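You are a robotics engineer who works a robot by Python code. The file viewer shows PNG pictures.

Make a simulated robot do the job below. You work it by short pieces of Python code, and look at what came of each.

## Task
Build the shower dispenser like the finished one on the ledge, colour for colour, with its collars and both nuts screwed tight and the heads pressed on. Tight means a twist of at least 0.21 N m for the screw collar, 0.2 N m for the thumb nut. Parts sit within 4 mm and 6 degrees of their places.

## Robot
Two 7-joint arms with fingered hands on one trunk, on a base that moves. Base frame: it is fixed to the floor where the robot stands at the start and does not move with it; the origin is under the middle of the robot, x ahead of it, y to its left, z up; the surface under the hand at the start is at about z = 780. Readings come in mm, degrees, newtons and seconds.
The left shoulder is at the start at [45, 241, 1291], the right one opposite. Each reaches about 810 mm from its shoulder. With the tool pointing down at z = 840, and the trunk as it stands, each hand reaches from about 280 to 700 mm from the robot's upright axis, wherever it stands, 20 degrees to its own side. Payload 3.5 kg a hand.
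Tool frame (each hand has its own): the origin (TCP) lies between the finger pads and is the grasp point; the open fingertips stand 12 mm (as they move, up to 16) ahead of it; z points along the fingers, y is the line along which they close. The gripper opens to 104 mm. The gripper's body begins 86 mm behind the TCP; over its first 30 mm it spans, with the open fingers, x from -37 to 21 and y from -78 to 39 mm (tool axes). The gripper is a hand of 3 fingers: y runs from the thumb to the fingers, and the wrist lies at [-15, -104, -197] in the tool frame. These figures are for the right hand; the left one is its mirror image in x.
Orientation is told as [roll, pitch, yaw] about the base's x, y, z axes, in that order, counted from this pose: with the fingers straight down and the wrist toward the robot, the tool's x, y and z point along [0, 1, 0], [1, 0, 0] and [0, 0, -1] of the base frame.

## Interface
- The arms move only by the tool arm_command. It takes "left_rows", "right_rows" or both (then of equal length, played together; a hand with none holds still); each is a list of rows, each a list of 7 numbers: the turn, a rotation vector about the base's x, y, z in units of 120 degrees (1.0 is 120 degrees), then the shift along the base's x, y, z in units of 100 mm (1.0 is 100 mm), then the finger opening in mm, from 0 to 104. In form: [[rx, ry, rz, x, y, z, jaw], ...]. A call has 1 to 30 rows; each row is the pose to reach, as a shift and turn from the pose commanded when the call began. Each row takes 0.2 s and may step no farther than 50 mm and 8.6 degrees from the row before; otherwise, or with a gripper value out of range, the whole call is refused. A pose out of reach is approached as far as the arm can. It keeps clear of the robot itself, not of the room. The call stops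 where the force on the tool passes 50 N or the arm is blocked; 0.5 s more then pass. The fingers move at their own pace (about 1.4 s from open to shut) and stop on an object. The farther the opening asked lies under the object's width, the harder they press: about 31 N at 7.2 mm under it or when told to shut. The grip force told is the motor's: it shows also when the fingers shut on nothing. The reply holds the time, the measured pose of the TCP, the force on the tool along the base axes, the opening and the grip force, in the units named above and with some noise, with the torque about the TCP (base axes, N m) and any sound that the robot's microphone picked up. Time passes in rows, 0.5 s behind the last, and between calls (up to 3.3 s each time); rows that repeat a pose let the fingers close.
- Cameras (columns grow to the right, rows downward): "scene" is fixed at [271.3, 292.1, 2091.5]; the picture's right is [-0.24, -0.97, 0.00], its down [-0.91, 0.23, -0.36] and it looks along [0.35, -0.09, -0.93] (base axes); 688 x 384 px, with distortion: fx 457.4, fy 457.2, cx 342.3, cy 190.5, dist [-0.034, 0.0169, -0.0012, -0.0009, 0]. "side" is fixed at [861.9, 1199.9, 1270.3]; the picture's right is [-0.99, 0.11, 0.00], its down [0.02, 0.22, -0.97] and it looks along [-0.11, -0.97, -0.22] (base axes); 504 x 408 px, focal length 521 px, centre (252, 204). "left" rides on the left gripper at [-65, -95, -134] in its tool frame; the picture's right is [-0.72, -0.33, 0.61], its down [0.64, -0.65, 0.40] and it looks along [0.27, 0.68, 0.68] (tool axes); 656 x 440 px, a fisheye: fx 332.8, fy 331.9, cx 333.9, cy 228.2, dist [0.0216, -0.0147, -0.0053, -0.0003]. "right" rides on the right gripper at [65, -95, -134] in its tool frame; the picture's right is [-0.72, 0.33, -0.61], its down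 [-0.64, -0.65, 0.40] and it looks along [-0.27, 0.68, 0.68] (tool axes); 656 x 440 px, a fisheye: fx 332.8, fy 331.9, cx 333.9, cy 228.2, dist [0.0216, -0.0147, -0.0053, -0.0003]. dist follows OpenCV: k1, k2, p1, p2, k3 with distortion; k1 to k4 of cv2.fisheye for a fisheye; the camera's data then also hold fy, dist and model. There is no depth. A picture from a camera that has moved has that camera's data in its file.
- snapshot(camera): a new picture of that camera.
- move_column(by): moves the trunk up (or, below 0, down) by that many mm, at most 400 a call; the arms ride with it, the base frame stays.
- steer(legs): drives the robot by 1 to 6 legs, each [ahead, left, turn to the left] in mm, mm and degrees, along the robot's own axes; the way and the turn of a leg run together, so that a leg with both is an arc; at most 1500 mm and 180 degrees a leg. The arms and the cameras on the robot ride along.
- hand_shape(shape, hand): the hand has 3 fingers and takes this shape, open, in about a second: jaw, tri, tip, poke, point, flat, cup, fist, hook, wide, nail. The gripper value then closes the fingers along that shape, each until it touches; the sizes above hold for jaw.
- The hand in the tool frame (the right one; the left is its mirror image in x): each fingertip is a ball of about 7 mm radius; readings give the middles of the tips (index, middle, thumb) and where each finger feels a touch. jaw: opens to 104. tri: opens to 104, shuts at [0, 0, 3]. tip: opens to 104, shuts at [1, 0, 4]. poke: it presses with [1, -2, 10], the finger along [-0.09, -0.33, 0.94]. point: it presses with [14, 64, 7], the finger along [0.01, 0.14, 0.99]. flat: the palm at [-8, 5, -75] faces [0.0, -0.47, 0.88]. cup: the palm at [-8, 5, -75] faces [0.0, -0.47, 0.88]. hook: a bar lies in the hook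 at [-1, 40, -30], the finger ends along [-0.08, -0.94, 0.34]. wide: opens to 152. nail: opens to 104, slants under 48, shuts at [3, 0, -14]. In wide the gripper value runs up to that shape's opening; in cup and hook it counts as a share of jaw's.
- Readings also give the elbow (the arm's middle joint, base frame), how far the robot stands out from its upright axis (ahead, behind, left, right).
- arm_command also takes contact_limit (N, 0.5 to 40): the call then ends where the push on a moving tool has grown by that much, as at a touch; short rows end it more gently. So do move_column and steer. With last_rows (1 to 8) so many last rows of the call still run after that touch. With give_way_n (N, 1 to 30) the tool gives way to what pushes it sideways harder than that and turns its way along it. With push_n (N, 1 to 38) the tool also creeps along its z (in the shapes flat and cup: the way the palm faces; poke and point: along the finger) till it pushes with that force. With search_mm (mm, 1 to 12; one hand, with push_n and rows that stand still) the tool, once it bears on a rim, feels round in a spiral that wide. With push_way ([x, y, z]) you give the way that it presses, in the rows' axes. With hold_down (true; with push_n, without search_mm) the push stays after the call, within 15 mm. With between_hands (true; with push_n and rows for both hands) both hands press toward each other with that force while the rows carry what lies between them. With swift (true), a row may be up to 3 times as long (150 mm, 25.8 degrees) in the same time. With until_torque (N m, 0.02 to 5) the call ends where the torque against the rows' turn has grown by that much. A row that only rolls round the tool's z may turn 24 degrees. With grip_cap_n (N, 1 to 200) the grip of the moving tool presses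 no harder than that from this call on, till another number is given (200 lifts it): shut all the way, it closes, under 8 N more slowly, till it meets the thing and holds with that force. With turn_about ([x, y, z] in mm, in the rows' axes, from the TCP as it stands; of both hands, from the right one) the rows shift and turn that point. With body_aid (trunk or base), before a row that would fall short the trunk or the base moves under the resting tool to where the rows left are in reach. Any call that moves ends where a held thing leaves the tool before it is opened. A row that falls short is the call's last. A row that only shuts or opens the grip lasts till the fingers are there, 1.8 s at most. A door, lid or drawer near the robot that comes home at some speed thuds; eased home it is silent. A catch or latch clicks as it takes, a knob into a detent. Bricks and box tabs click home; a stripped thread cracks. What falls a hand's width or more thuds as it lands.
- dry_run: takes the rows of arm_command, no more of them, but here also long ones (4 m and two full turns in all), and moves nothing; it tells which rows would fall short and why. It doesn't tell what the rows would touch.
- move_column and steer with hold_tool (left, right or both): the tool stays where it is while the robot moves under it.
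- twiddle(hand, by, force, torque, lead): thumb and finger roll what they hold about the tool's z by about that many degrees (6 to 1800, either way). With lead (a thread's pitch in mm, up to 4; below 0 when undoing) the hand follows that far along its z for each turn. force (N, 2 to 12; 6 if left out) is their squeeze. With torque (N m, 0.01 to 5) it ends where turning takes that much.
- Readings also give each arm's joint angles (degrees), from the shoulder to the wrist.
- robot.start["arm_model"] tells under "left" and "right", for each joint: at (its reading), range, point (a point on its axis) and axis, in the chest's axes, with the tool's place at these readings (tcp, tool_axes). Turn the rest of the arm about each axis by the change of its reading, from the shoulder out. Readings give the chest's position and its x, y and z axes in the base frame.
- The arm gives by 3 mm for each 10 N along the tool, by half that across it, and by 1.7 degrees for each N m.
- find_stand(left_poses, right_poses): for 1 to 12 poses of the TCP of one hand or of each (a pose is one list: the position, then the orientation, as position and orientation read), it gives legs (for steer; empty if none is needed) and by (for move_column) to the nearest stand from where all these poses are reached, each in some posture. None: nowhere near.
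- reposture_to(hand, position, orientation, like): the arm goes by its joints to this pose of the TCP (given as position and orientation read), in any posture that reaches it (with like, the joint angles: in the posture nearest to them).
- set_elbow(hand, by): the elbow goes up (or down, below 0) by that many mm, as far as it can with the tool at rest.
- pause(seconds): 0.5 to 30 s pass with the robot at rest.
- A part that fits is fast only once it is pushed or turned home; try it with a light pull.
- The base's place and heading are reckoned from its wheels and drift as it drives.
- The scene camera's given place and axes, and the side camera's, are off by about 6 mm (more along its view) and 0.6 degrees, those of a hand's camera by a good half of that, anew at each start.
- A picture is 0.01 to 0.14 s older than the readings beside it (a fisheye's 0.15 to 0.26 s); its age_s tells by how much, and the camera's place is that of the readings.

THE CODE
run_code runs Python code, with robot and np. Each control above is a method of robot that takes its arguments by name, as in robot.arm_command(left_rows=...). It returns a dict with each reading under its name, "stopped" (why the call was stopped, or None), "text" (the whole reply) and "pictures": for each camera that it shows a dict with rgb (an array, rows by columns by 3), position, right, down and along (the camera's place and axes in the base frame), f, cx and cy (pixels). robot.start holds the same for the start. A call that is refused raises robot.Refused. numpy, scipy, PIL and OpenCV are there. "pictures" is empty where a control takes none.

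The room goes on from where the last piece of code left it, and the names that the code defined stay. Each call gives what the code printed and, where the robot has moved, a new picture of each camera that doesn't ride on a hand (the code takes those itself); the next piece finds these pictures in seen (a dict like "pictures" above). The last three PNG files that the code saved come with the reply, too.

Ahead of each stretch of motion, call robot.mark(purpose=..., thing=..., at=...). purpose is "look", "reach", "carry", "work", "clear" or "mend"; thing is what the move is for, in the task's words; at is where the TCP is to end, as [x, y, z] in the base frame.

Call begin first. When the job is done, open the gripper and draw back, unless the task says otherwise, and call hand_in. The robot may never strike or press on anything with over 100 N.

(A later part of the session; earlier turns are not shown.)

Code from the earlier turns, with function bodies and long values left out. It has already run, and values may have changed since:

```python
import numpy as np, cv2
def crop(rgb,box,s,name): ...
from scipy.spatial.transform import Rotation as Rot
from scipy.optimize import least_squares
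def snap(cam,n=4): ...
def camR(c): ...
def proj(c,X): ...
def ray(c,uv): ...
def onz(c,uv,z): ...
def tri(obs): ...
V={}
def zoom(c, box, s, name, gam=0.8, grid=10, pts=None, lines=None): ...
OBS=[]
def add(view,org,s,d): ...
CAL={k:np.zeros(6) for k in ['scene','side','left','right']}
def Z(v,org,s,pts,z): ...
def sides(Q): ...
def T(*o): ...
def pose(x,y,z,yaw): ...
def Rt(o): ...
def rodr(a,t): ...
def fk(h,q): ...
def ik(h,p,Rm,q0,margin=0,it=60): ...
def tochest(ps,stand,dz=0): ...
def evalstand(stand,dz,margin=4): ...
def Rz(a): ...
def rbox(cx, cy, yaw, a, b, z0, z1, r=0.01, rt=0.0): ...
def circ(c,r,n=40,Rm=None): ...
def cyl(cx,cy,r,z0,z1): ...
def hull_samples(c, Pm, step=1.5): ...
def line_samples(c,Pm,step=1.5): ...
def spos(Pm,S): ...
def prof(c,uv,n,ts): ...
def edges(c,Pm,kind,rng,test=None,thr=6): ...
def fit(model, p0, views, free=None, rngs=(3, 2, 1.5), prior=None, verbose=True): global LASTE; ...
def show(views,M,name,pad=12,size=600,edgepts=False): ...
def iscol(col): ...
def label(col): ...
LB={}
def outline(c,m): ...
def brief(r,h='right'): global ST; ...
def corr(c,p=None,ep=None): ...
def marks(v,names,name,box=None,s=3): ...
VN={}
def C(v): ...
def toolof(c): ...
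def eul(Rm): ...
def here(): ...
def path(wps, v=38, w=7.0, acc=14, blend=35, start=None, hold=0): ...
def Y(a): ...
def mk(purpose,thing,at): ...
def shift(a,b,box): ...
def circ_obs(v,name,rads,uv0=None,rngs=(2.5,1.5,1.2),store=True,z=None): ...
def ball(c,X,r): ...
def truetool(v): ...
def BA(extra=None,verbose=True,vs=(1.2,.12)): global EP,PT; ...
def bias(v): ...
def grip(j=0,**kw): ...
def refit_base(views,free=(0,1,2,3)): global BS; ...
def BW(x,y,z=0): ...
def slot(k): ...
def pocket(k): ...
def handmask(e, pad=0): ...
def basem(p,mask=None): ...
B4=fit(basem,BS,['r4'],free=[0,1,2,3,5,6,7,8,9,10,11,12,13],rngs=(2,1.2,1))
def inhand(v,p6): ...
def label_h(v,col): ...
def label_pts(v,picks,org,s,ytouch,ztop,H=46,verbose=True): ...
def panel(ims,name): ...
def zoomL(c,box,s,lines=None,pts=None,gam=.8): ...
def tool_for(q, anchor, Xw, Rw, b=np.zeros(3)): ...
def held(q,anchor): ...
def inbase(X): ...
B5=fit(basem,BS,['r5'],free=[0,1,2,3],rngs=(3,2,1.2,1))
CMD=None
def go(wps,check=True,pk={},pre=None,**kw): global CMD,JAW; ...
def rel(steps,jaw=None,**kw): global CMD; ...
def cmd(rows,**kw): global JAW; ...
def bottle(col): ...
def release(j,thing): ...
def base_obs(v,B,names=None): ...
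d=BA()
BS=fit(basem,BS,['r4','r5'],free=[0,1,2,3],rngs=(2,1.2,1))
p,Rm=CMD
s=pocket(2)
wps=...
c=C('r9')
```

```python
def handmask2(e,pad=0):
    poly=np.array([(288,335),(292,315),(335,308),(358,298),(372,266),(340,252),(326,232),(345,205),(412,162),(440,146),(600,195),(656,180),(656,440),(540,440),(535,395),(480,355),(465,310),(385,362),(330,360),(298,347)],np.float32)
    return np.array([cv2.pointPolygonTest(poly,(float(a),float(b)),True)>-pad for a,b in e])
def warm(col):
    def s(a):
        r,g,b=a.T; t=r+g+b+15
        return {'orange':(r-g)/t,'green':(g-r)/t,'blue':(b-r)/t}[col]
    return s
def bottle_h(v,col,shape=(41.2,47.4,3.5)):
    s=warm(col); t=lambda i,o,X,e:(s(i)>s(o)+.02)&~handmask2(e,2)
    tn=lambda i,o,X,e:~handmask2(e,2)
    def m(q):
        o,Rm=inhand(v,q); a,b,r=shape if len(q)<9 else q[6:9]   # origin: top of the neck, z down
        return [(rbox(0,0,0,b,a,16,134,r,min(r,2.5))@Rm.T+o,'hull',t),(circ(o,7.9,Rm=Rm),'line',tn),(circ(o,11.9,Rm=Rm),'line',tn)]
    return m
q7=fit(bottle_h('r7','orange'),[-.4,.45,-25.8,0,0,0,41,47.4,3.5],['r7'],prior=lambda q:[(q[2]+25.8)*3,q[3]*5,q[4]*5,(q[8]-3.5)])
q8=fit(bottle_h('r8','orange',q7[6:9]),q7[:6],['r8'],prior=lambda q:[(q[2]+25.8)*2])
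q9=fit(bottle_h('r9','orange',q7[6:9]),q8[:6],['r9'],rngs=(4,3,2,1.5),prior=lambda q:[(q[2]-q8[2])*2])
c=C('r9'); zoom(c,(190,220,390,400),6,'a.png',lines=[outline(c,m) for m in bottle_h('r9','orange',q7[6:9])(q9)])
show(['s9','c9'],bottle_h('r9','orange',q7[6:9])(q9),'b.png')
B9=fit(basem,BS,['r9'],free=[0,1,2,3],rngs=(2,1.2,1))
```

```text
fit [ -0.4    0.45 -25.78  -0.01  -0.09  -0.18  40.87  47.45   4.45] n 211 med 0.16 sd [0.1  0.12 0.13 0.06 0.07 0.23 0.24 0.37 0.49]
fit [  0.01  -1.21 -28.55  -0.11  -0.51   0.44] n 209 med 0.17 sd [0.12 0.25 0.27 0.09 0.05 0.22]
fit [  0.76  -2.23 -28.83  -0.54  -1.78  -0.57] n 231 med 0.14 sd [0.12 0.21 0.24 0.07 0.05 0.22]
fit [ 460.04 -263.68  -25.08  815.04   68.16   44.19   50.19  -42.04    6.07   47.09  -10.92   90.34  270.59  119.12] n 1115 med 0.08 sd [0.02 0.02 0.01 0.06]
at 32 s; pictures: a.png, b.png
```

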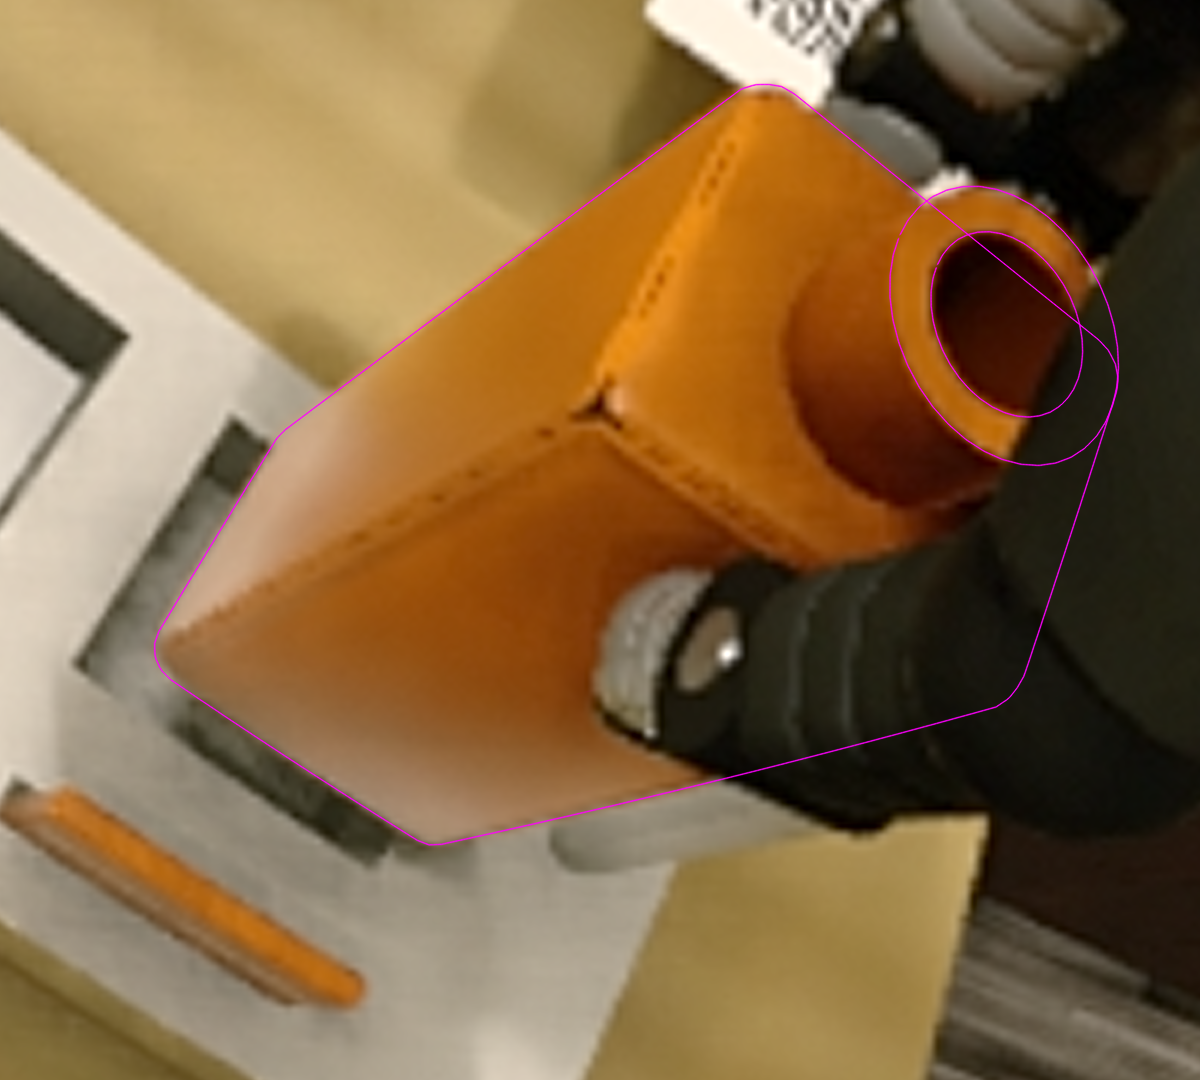

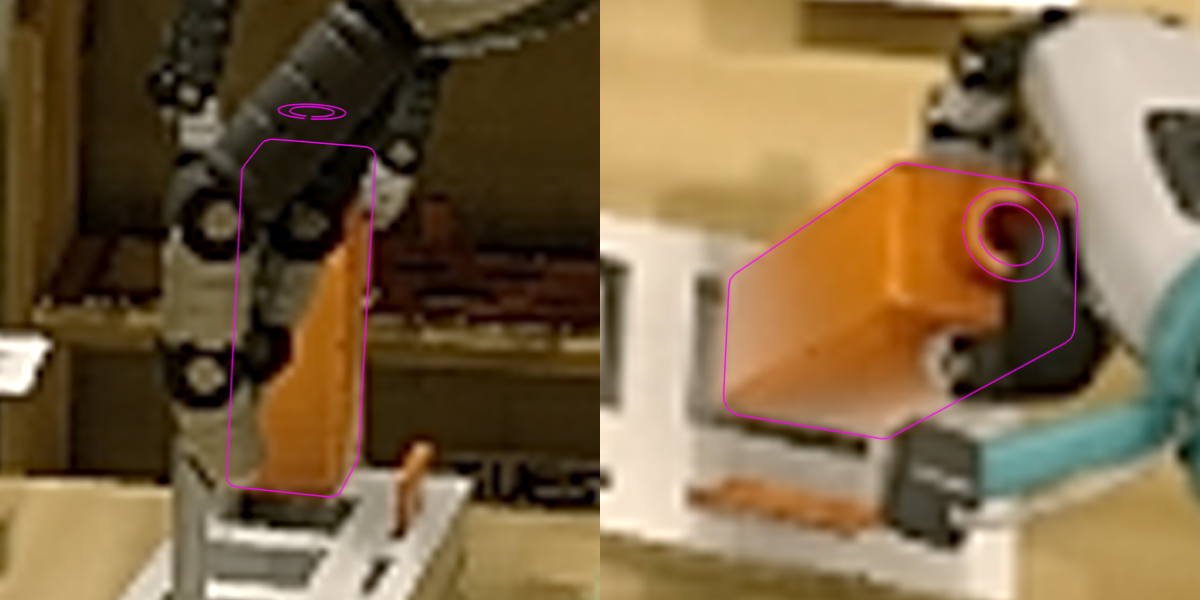

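```python
def correction(q,anchor,Xw,Rw,v):
    # shift and turn of the tool, from what view v shows
    p,Rm=truetool(v); tp,tR=tool_for(q,anchor,Xw,Rw); return tp-p, np.degrees(Rot.from_matrix(tR@Rm.T).as_rotvec())
def insert(d,w,depths,n_align=3,**kw):
    st=[np.r_[d*f,w*f] for f in {1:[1],2:[.6,1],3:[.35,.8,1],4:[.2,.55,.87,1]}[n_align]]+[np.r_[d+[0,0,-z],w] for z in depths]
    return rel(st,**kw)
BS[:4]=B9[:4]; s=pocket(2)
d,w=correction(q9,[0,0,134],np.r_[s[:2],BS[3]+4],Y(BS[2]),'r9'); print(d,w)
r=insert(d,w,[2,4,7,11,15,19,22,24,26,28],contact_limit=4)
X,e=held(q9,[0,0,134]); print(inbase(X)-[0,-BS[4],0],e)
V['r10']=snap('right',3); zoom(C('r10'),(150,200,400,420),5,'a.png')
```

```text
[  1.35  -0.33 -10.08] [ 1.71  0.02 -0.79]
t 34.9 stop stopped in row 13 (right hand): the force on the tool changed by as much as was asked; the commanded pose now lies on the row's line, as far along as the tool got | pos [433.7, -325.3, 900.5] ori [1.3, 0.6, -25.9] F [-0.3, -1.0, 1.0] M [-0.02, -0.01, -0.04] gap 33.4 grip 19.4
   right_fingertips: [[5.4, 23.2, 3.6], [-10.6, 24.0, 4.3], [-1.4, -27.6, 3.3]] | right_touch: [[5.4, 18.1, 3.9], [-10.8, 19.1, 4.6], [-0.3, -23.4, 3.5]] | right_joint angles: [-19.5, 43.5, 33.0, 96.4, 48.9, -58.4, 1.5] | right joints allow a turn about the tool's z of: [180.0, -100.0] | chest position: [176.4, 289.9, 1295.0]
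   at [ 433.24 -326.32  898.93] [  1.3    0.38 -25.69]
[  0.63  -0.92 -21.24] [ -0.48  -0.17 -25.12]
at 35 s; pictures: scene, side, a.png
```

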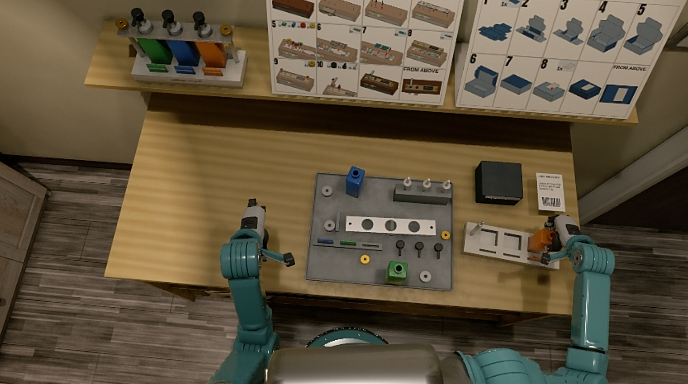

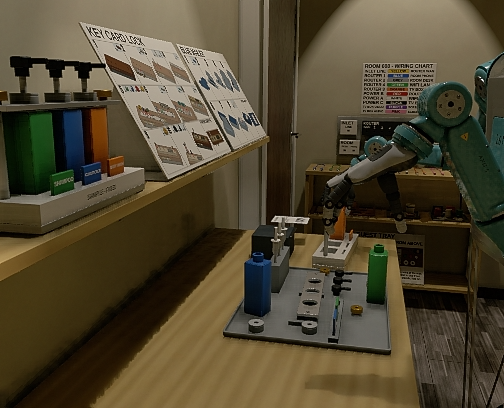

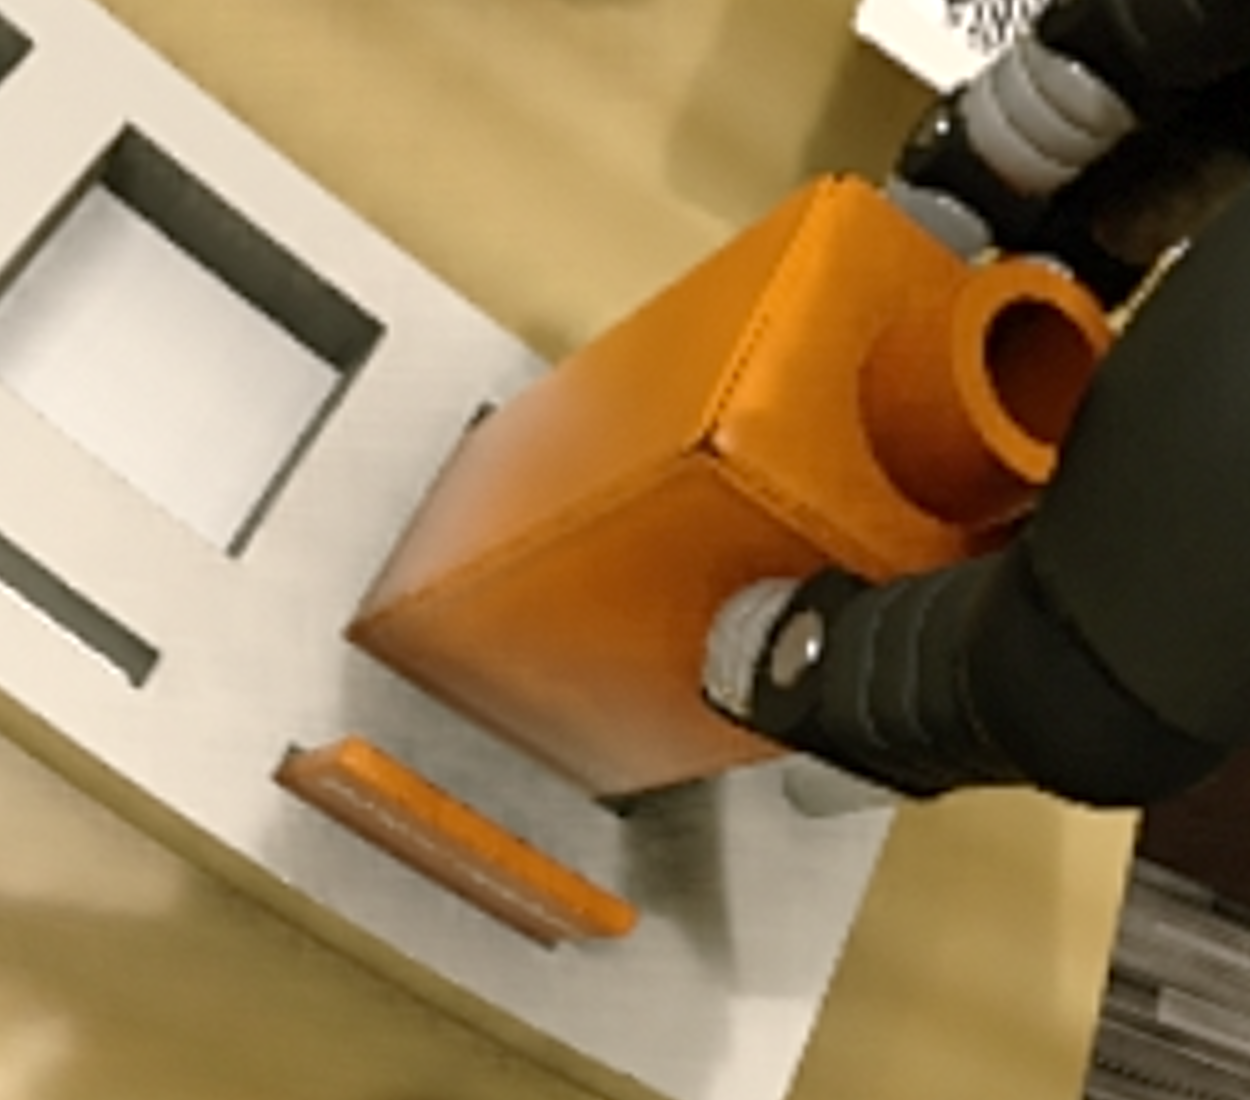

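```python
SH=q7[6:9]
def bottle_in(v,col,q0,zmin):
    s=warm(col)
    def m(q):
        M=bottle_h(v,col,SH)(q); t0=M[0][2]
        M[0]=(M[0][0],'hull',lambda i,o,X,e:t0(i,o,X,e)&(X[:,2]>zmin)); return M
    return fit(m,q0,[v],prior=lambda q:[(q[2]-q0[2])*2])
B10=fit(basem,BS,['r10'],free=[0,1,2,3],rngs=(2,1.2,1)); BS[:4]=B10[:4]
q10=bottle_in('r10','orange',q9,BS[3]+3); o,Rm=inhand('r10',q10)
print('top',inbase(o)-[0,-BS[4],0],'bottom',inbase(o+Rm@[0,0,134])-[0,-BS[4],0],eul(Rm))
def label_b(col,k):
    s=warm(col)
    def m(p):
        x,y,yaw,tilt,z1,t,w=p; c0=slot(k)+Rz(BS[2])@[x,y,0]
        B=rbox(0,0,0,t,w,-(z1+0.),0)@Rot.from_euler('y',tilt,degrees=True).as_matrix().T@Rz(BS[2]+yaw).T+[c0[0],c0[1],BS[3]+z1]
        return [(B,'hull',lambda i,o,X,e:(s(i)>s(o)+.02)&(X[:,2]>BS[3]+2))]
    return m
pl=fit(label_b('orange',2),[0,0,0,0,24.5,3.8,44],['r10','r9','s9','c9'],prior=lambda p:[(p[5]-3.8)*3,(p[4]-24.5)*2])
show(['r10','r9','s9','c9'],label_b('orange',2)(pl),'a.png')
```

```text
fit [ 459.66 -264.31  -25.1   815.18   68.16   44.19   50.19  -42.04    6.07   47.09  -10.92   90.34  270.59  119.12] n 1150 med 0.08 sd [0.02 0.02 0.01 0.05]
fit [ -0.03  -1.99 -28.89   0.28  -0.88  -1.09] n 135 med 0.13 sd [0.09 0.15 0.19 0.16 0.13 0.48]
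top [  0.58   0.14 112.65] bottom [ -0.95   1.13 -21.33] [  0.43   0.65 -24.6 ]
fit [ 0.34 -0.5  -0.01  2.1  24.5   3.8  44.23] n 102 med 0.23 sd [0.1  0.15 0.24 0.96 0.2  0.12 0.25]
at 35 s; pictures: a.png
```

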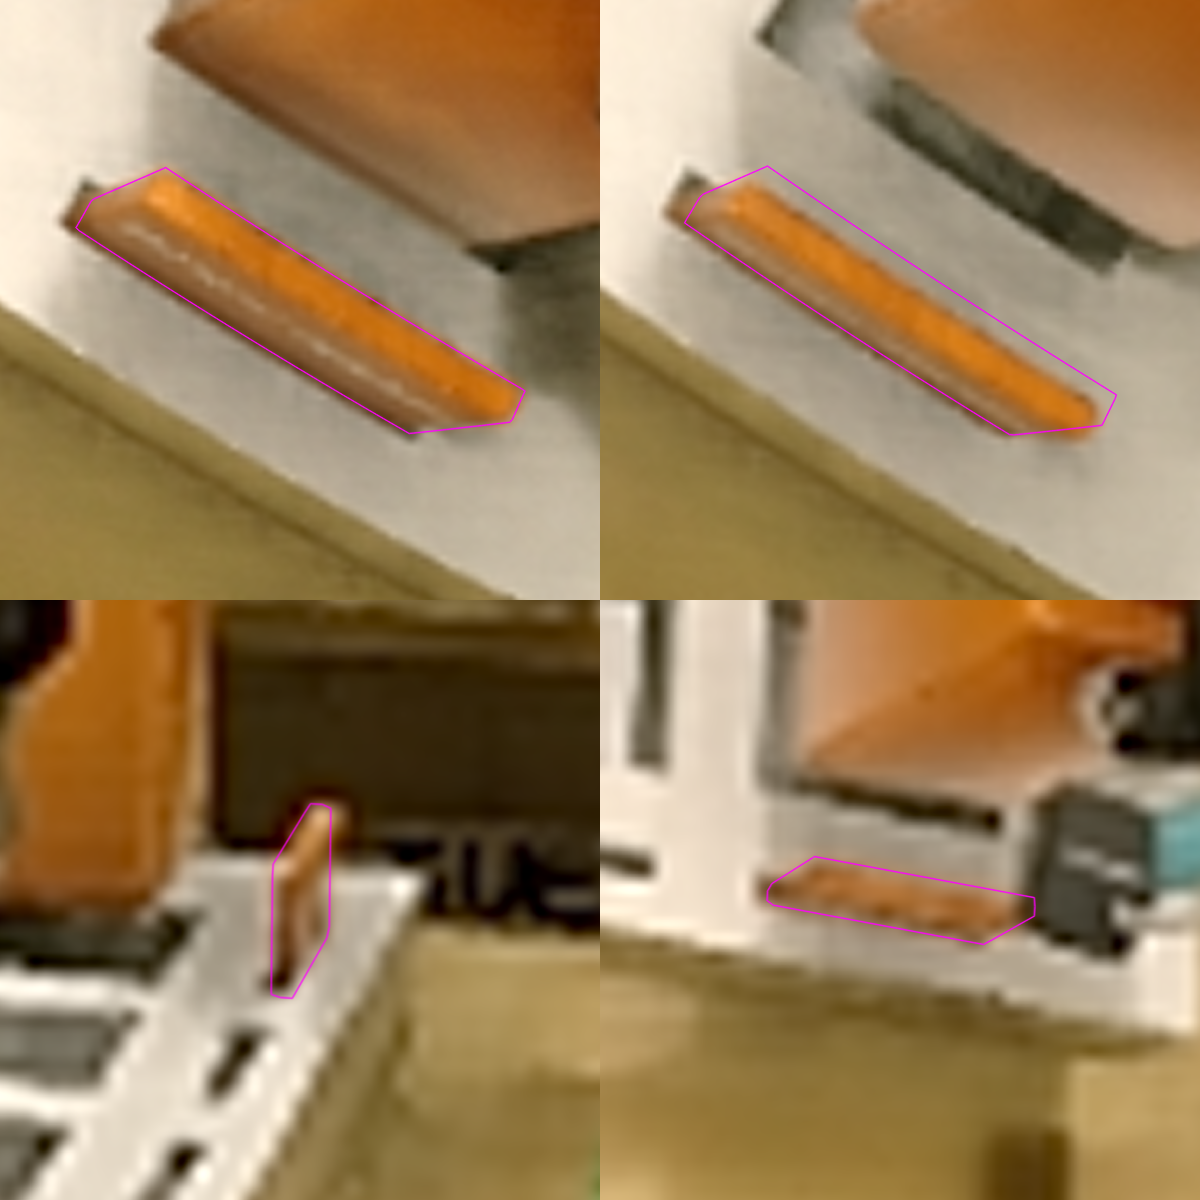

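```python
def register(v,feats,iters=2,vs=(2.5,.25),verbose=True):
    # fit this view's pose to known circles (name -> radii)
    VN.setdefault(v,np.zeros(6))
    for it in range(iters):
        O=[]
        for n,rd in feats.items():
            c=C(v); z=PT[n][2]; m=lambda p:[(circ([p[0],p[1],z],r),'line',None) for r in p[2:]]
            p=fit(m,[*PT[n][:2],*rd],[c],rngs=(3,2,1.2) if it==0 else (1.5,1.2),verbose=False,prior=lambda q:(q[2:]-np.array(rd))*3)
            O.append(proj(c,[p[0],p[1],z])[0])
        O=np.array(O); X=np.array([PT[n] for n in feats])
        f=lambda x:np.r_[((proj(corr(V[v],CAL[V[v]['name']]+x),X)-O)/.3).ravel(),x/np.repeat(vs,3)]
        s=least_squares(f,VN[v],loss='soft_l1'); VN[v]=s.x
    if verbose: print(v,'res px',np.round(s.fun[:-6]*.3,2),'dworld',C(v)['position']-corr(V[v])['position'],VN[v][3:])
V['l10']=snap('left',5); V['c10']=snap('scene',6); V['s10']=snap('side',6); VN['l10']=VN['l2b'].copy()
register('l10',dict(c1=[4.3,15],c2=[4.3,15],plL=[4],ph1=[17],ph2=[17],blue=[7.8]),vs=(3,.3))
for col,vs in [('green',['l10','c10','s10','right1','right0']),('blue',['l10','c10','s10','r2b'])]:
    q=LB[col].copy(); q[:2]+=[-2.8,-2.6]; q[5]=832.7; q[3]=3.6;q[4]=44
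    LB[col]=fit(label(col),q,vs,rngs=(3,2,1.5,1.5),prior=lambda q:[(q[3]-3.6)*4,(q[4]-44)*2,(q[2]+18.6)*1,q[6]*.3,(q[5]-832.5)*2])
    show(vs[:4],label(col)(LB[col]),col+'.png',size=450)
```

```text
l10 res px [-0.    0.15 -0.09 -0.05 -0.18  0.05 -0.03  0.06  0.14 -0.41  0.22  0.02] dworld [-0.52 -0.82 -0.09] [-0.03 -0.12  0.01]
fit [572.05 193.38 -18.88   3.82  44.07 832.51   1.38] n 127 med 0.21 sd [0.12 0.23 0.32 0.21 0.21 0.19 0.86]
fit [592.82 255.23 -18.65   3.59  44.17 832.46  -0.16] n 119 med 0.06 sd [0.12 0.11 0.2  0.1  0.26 0.18 0.48]
at 35 s; pictures: green.png, blue.png
```

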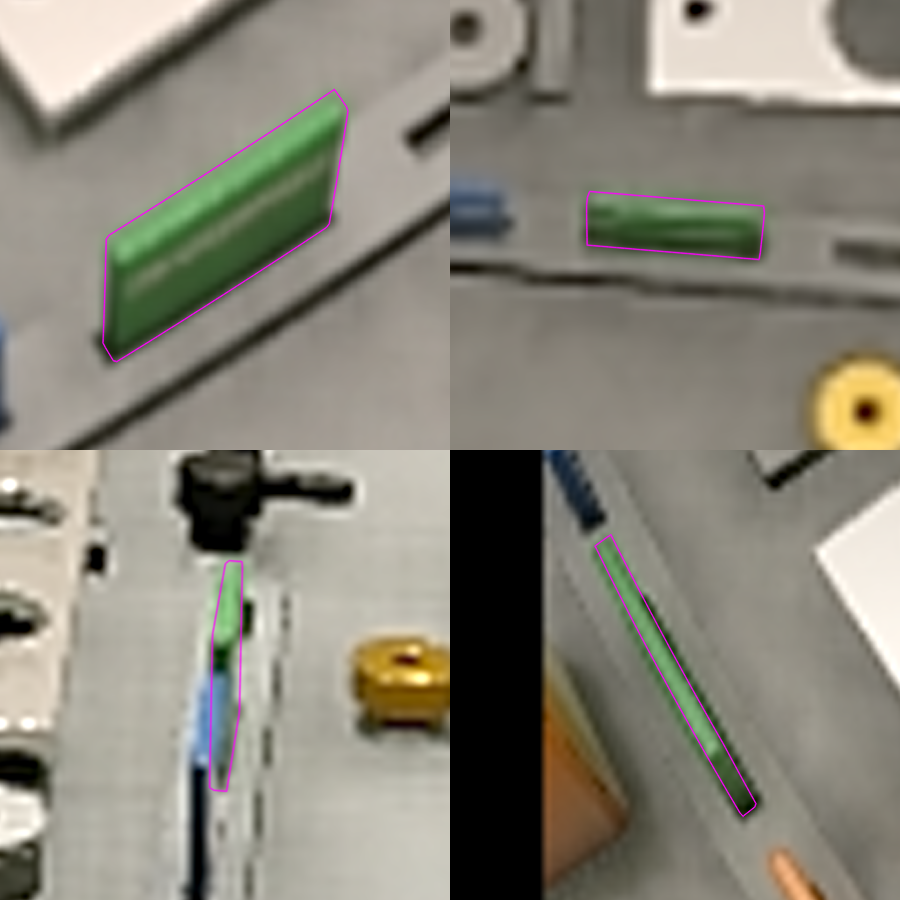

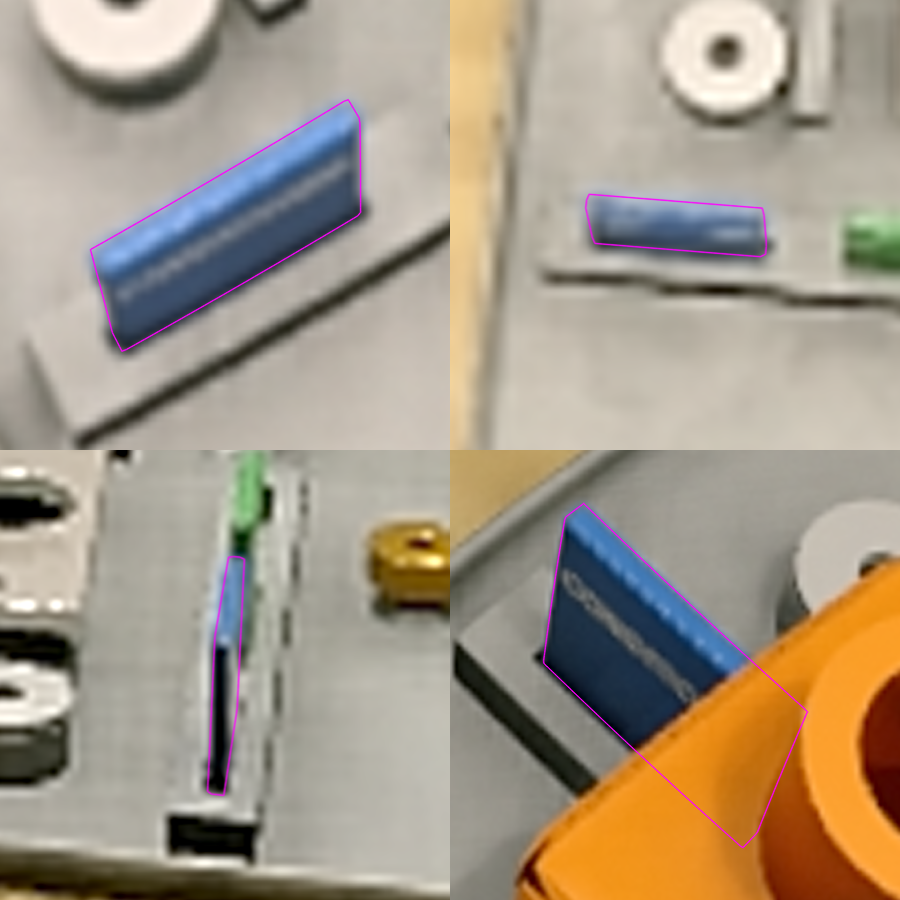

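```python
release(58,'orange bottle')
p,Rm=here(); CMD=(p,Rm)
QL=np.array([0,-1.3,-7.5,4.1,0,0])
def label_reach(col,pre):
    l=LB[col]; tp,tR=tool_for(QL,[0,0,0],np.r_[l[:2],l[5]],Y(-18.7),b=np.array([.5,.4,-.3]))
    mk('reach',col+' label',tp)
    return go(pre+[(tp+[-3,-22,135],tR,26),(tp+[0,0,45],tR,24),(tp,tR,24)],pk=dict(v=45,w=7.5,acc=12,blend=[15]+[55]*len(pre)+[20],hold=1))
label_reach('green',[(p+[0,0,50],Rm,58),(p+[8,40,78],Y(-24),50)])
V['r11']=snap('right',4); c=C('r11')
zoom(c,(0,0,656,440),2,'a.png',lines=[outline(c,label('green')(LB['green'])[0])],pts=np.array(list(PT.values())))
```

```text
t 36.2 stop None | pos [433.8, -325.2, 900.5] ori [1.8, 0.5, -25.6] F [0.7, 0.5, 0.0] M [-0.01, -0.01, -0.01] gap 57.2 grip 0.0
   right_mean force: [-0.11, 0.01, 0.32] | right_fingertips: [[6.2, 35.4, 3.5], [-11.0, 35.7, 4.0], [-0.4, -38.4, 3.4]] | right_joint angles: [-19.5, 43.5, 33.1, 96.2, 49.5, -58.4, 1.2] | right joints allow a turn about the tool's z of: [180.0, -100.0] | chest position: [176.5, 289.8, 1295.1]
t 40.6 stop None | pos [573.3, 194.8, 824.0] ori [0.1, -4.0, -19.0] F [0.3, -0.4, -0.1] M [0.0, -0.01, -0.02] gap 24.4 grip 0.0
   right_fingertips: [[6.3, 19.4, 3.8], [-11.2, 19.4, 3.4], [0.3, -20.4, 3.4]] | right_joint angles: [14.7, 5.0, -47.4, 95.1, -24.6, -78.5, 62.1] | right joints allow a turn about the tool's z of: [20.0, -190.0] | chest position: [176.5, 289.8, 1295.1]
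   at [572.12 193.44 824.18] [  0.03  -4.14 -19.05] err [-1.17  1.04 -1.24] 21 rows
at 41 s; pictures: scene, side, a.png
```

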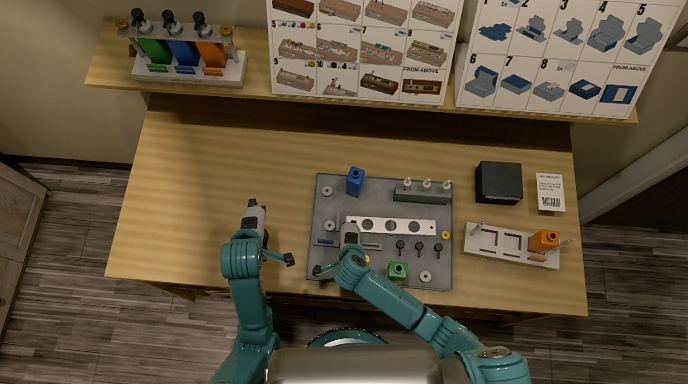

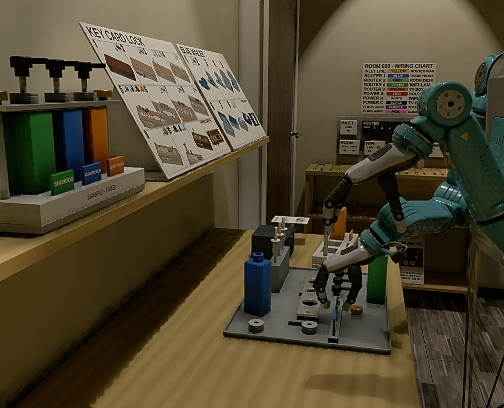

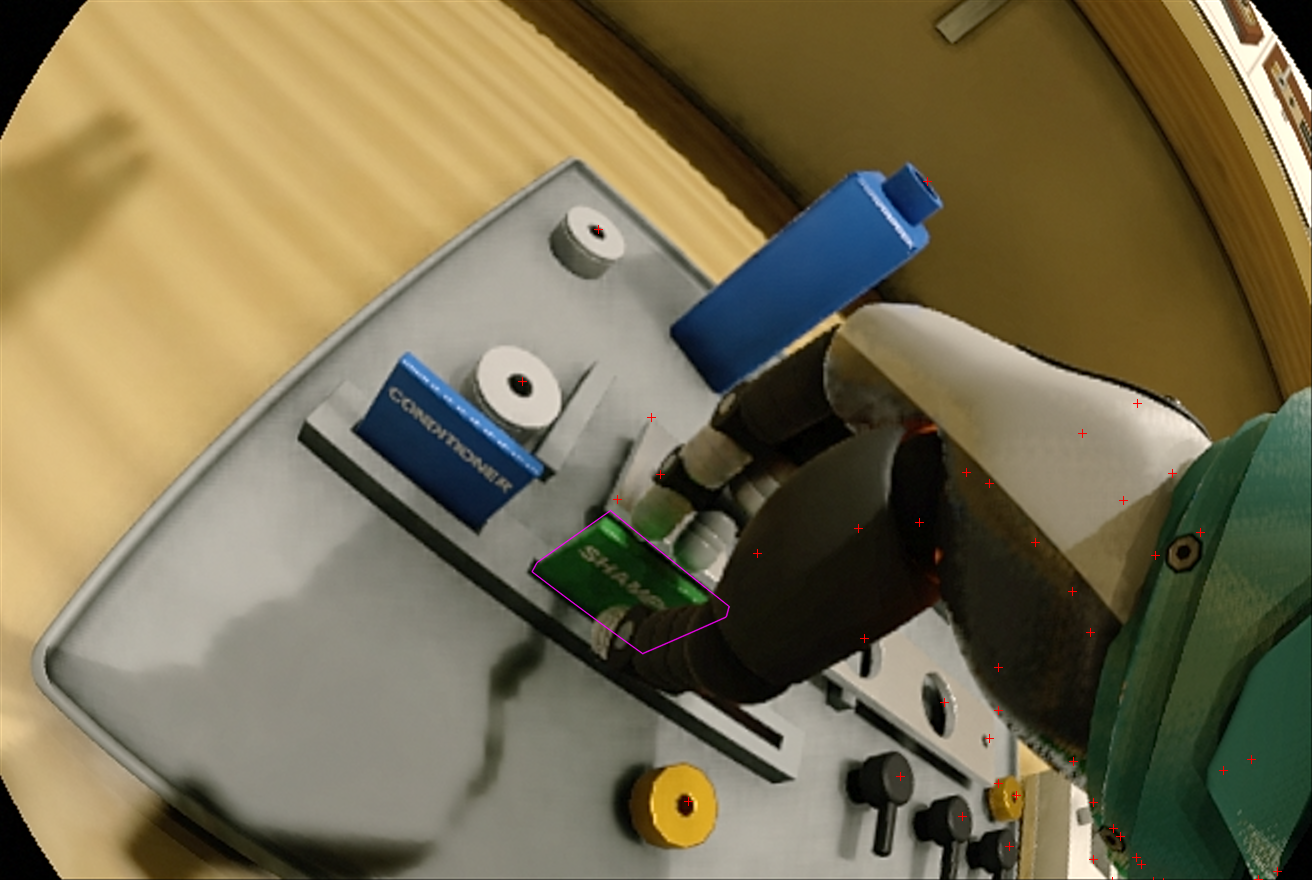

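```python
register('r11',dict(c1=[4.3],c2=[4.3,15],n1=[3.5],n2=[3.2],ph3=[17]))
r=grip(0,grip_cap_n=14); V['r12']=snap('right',4)
def label_carry(col,k):
    p,Rm=CMD; s=slot(k); tp,tR=tool_for(QL,[0,0,46.5],np.r_[s[:2],BS[3]+6],Y(BS[2]))
    mk('carry',col+' label',tp-[0,0,28])
    go([(p+[0,0,45],Rm,0),(p+[-8,-25,155],Rm,0),(np.r_[tp[:2]+[2,12],985],tR,0),(tp,tR,0)],pk=dict(v=42,acc=10,blend=[15,70,60],hold=2))
label_carry('green',0)
V['r13']=snap('right',5); V['s13']=snap('side',6); c=C('r13')
B=fit(basem,BS,['r13'],free=[0,1,2,3],rngs=(3,2,1.2,1))
M=label_h('r13','green')(np.r_[QL,46.5,44,3.6])
panel([zoom(c,(235,245,335,345),8,None),zoom(c,(235,245,335,345),8,None,lines=[outline(c,M[0])]+[outline(c,m) for m in basem(B)[:7]])],'a.png')
```

```text
r11 res px [ 0.1   0.16 -0.1  -0.11 -0.07  0.02 -0.21 -1.24  0.97  0.25] dworld [0.96 0.31 0.6 ] [-0.08 -0.17  0.11]
t 42.3 stop None | pos [573.4, 194.6, 824.1] ori [0.1, -4.0, -19.0] F [-0.5, 0.0, -0.6] M [0.02, 0.01, -0.06] gap 0.0 grip 14.2
   right_mean force: [0.21, 0.13, 0.04] | right_fingertips: [[4.9, 2.0, 4.0], [-11.4, 3.6, 1.9], [-0.1, -11.4, 2.5]] | right_touch: [[4.9, -2.7, 4.7], [-10.8, -2.1, 2.2], [0.3, -5.9, 2.5]] | right_joint angles: [14.6, 5.0, -47.3, 95.1, -24.6, -78.5, 62.2] | right joints allow a turn about the tool's z of: [20.0, -190.0] | chest position: [176.5, 289.8, 1295.1]
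t 46.8 stop None | pos [452.6, -184.7, 859.0] ori [-0.3, -3.8, -25.5] F [0.1, 0.0, 0.3] M [0.01, 0.01, -0.01] gap 0.0 grip 13.8
   right_mean force: [0.07, 0.18, -0.24] | right_fingertips: [[6.7, 2.8, 4.0], [-12.0, 4.3, 3.1], [-0.1, -11.4, 2.5]] | right_touch: [[6.5, -1.7, 4.0], [-12.1, -0.3, 3.0], [1.1, -5.6, 3.3]] | right_joint angles: [-23.4, 32.6, 15.6, 116.5, 18.8, -55.6, 26.4] | right joints allow a turn about the tool's z of: [230.0, -40.0] | chest position: [176.6, 289.8, 1294.7]
   at [ 454.09 -185.5   859.12] [  0.02  -3.82 -25.42] err [ 1.93  0.03 -1.17] 21 rows
fit [ 461.   -265.73  -25.1   814.96   68.16   44.19   50.19  -42.04    6.07   47.09  -10.92   90.34  270.59  119.12] n 779 med 0.11 sd [0.04 0.03 0.02 0.07]
at 47 s; pictures: scene, side, a.png
```

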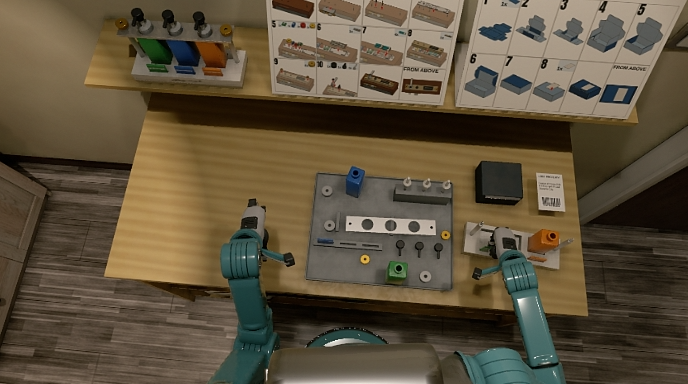

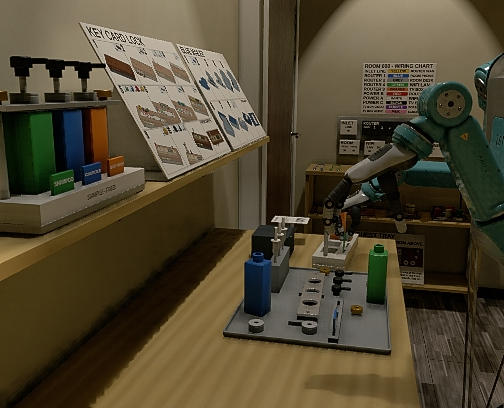

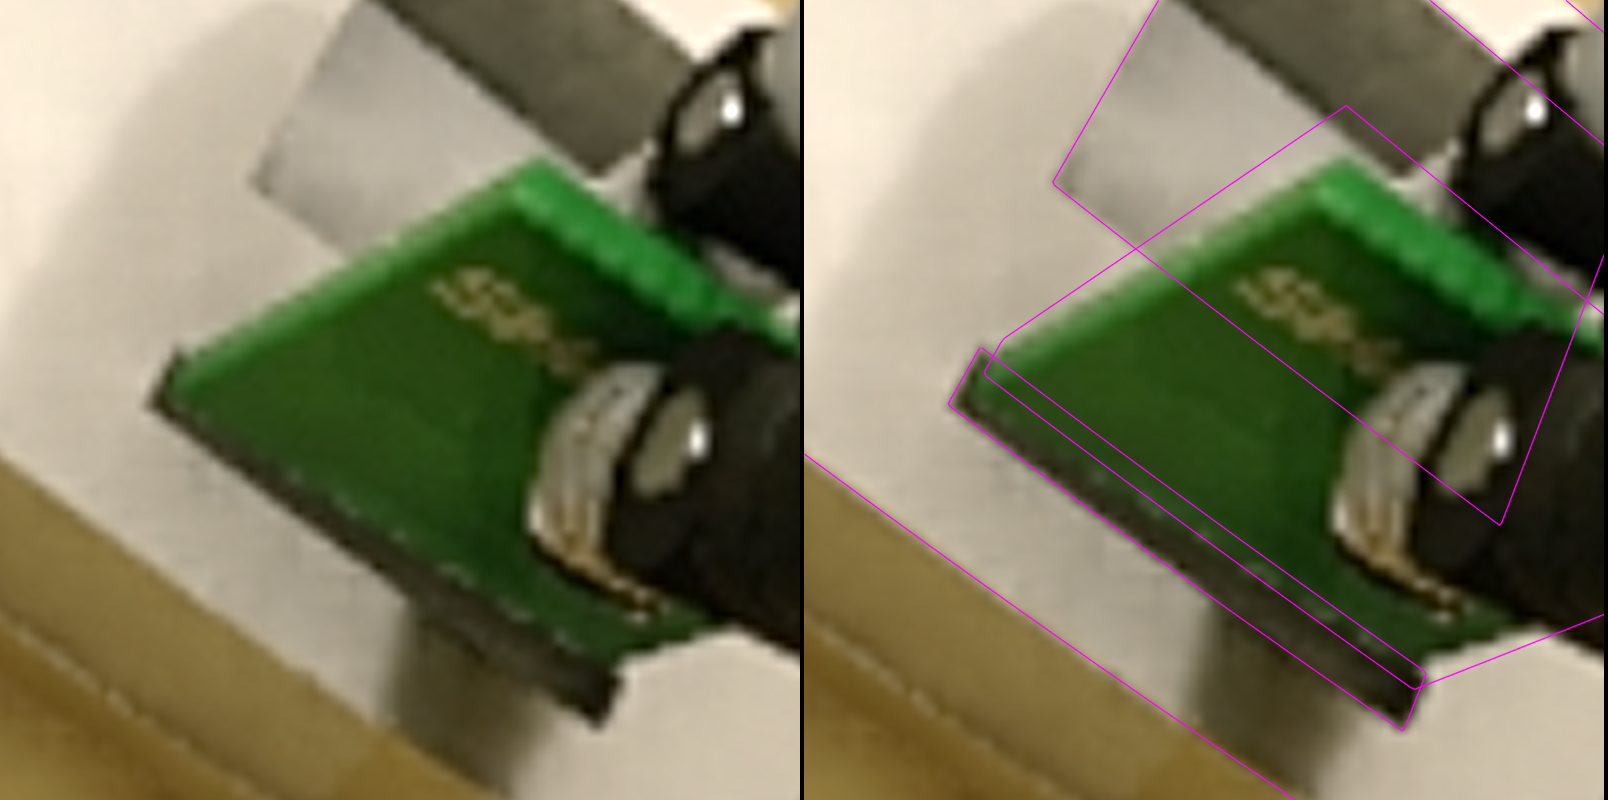

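```python
def label_pts(v,picks,org,s,ytouch,ztop,H=46.5,yaw0=0,lines=[]):
    c=C(v); loc=dict(BL=[22,-1.8,H],BR=[-22,-1.8,H],TL=[22,-1.8,0],TLb=[22,1.8,0],BLb=[22,1.8,H],TRb=[-22,1.8,0],TR=[-22,-1.8,0])
    def res(q):
        o,Rm=inhand(v,q); r=[(proj(c,o+Rm@np.array(loc[k]))[0]-(np.array(org)+np.array(u)/s))/.4 for k,u in picks.items()]
        for a,b,u in lines:
            d=ray(c,np.array(org)+np.array(u)/s)[0]; A=o+Rm@np.array(loc[a]); D=Rm@(np.array(loc[b])-np.array(loc[a])); n=np.cross(d,D); r.append([(A-c['position'])@n/np.linalg.norm(n)/.25])
        return np.r_[np.concatenate(r),(q[1]-np.radians(q[3])*(3.5-q[2])-ytouch)/.5,(q[2]-ztop)/1.0,(q[5]-yaw0)/3,q[4]/3]
    s_=least_squares(res,[0,ytouch,ztop,0,0,0]); q=s_.x; o,Rm=inhand(v,q)
    print('label in hand',q,'res',s_.fun,'bottom',o+Rm@[0,0,H],'eul',eul(Rm)); return q
LH=label_pts('r13',dict(BL=(174,394),BR=(597,661),TL=(516,195),TLb=(543,157)),(235,245),8,-3.3,-7.7,yaw0=-4,lines=[('TLb','TRb',(788,316)),('TL','TR',(690,322)),('BR','TR',(730,630))])
BS[:4]=B[:4]; M=label_h('r13','green')(np.r_[LH,46.5,44,3.6])
cs=C('s13'); u=proj(cs,slot(0)+[0,0,835])[0]; bx=(u[0]-14,u[1]-22,u[0]+14,u[1]+22)
panel([zoom(c,(235,245,335,345),7,None,lines=[outline(c,M[0])]),zoom(cs,bx,16,None),zoomL(cs,bx,16,lines=[outline(cs,M[0])]+[outline(cs,m) for m in basem(BS)[:7]])],'a.png')
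print(correction(LH,[0,0,46.5],np.r_[slot(0)[:2],BS[3]+3],Y(BS[2]),'r13'))
```

```text
label in hand [-1.24 -2.65 -7.07  2.1   2.28 -5.79] res [-2.3  -1.    2.64  1.37  2.1   0.84 -1.2  -1.1   3.1  -1.48 -1.18  0.53  0.63 -0.6   0.76] bottom [ 452.69 -184.25  819.54] eul [  2.01  -1.83 -19.59]
(array([ 0.76, -1.33, -1.66]), array([-1.17,  2.46, -5.54]))
at 47 s; pictures: a.png
```

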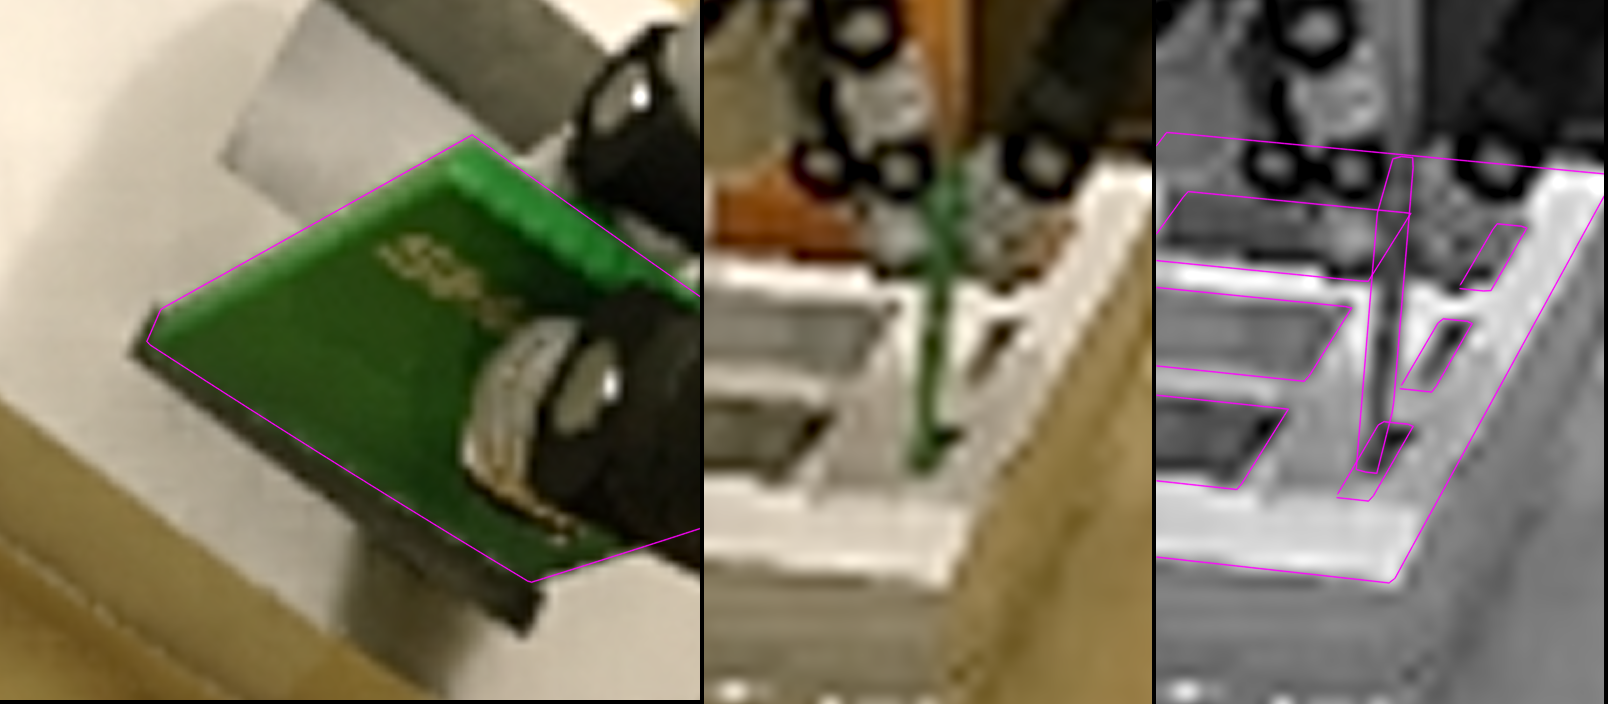

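```python
d,w=correction(LH,[0,0,46.5],np.r_[slot(0)[:2],BS[3]+3],Y(BS[2]),'r13')
r=insert(d,w,[0,0],n_align=2)
V['r14']=snap('right',5); V['s14']=snap('side',6); c=C('r14')
B=fit(basem,BS,['r14'],free=[0,1,2,3],rngs=(3,2,1.2,1))
M=label_h('r14','green')(np.r_[LH,46.5,44,3.6]); cs=C('s14')
panel([zoom(c,(235,245,335,345),8,None,gam=.6),zoom(cs,bx,16,None),zoomL(cs,bx,16,lines=[outline(cs,M[0])]+[outline(cs,m) for m in basem(BS)[:7]])],'a.png')
zoom(c,(235,245,335,345),8,'b.png',gam=.6,lines=[outline(c,M[0])]+[outline(c,m) for m in basem(B)[:7]])
```

```text
t 47.7 stop None | pos [454.0, -185.7, 858.9] ori [-2.2, -2.6, -30.6] F [-0.4, 0.6, 0.6] M [-0.01, -0.01, 0.02] gap 0.0 grip 14.0
   right_mean force: [-0.06, -0.4, -0.49] | right_fingertips: [[6.7, 2.8, 4.0], [-11.1, 3.5, 2.7], [-0.1, -11.4, 2.5]] | right_touch: [[6.2, -1.5, 4.0], [-10.9, 0.4, 3.2], [1.0, -6.2, 3.7]] | right_joint angles: [-20.4, 29.7, 14.4, 117.2, 12.2, -62.0, 30.0] | right joints allow a turn about the tool's z of: [220.0, -220.0] | chest position: [176.5, 289.8, 1294.7]
   at [ 452.52 -185.86  859.38] [ -2.18  -2.58 -30.66]
fit [ 459.62 -265.46  -25.3   817.16   68.16   44.19   50.19  -42.04    6.07   47.09  -10.92   90.34  270.59  119.12] n 738 med 0.11 sd [0.04 0.03 0.02 0.07]
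at 48 s; pictures: scene, side, a.png, b.png
```

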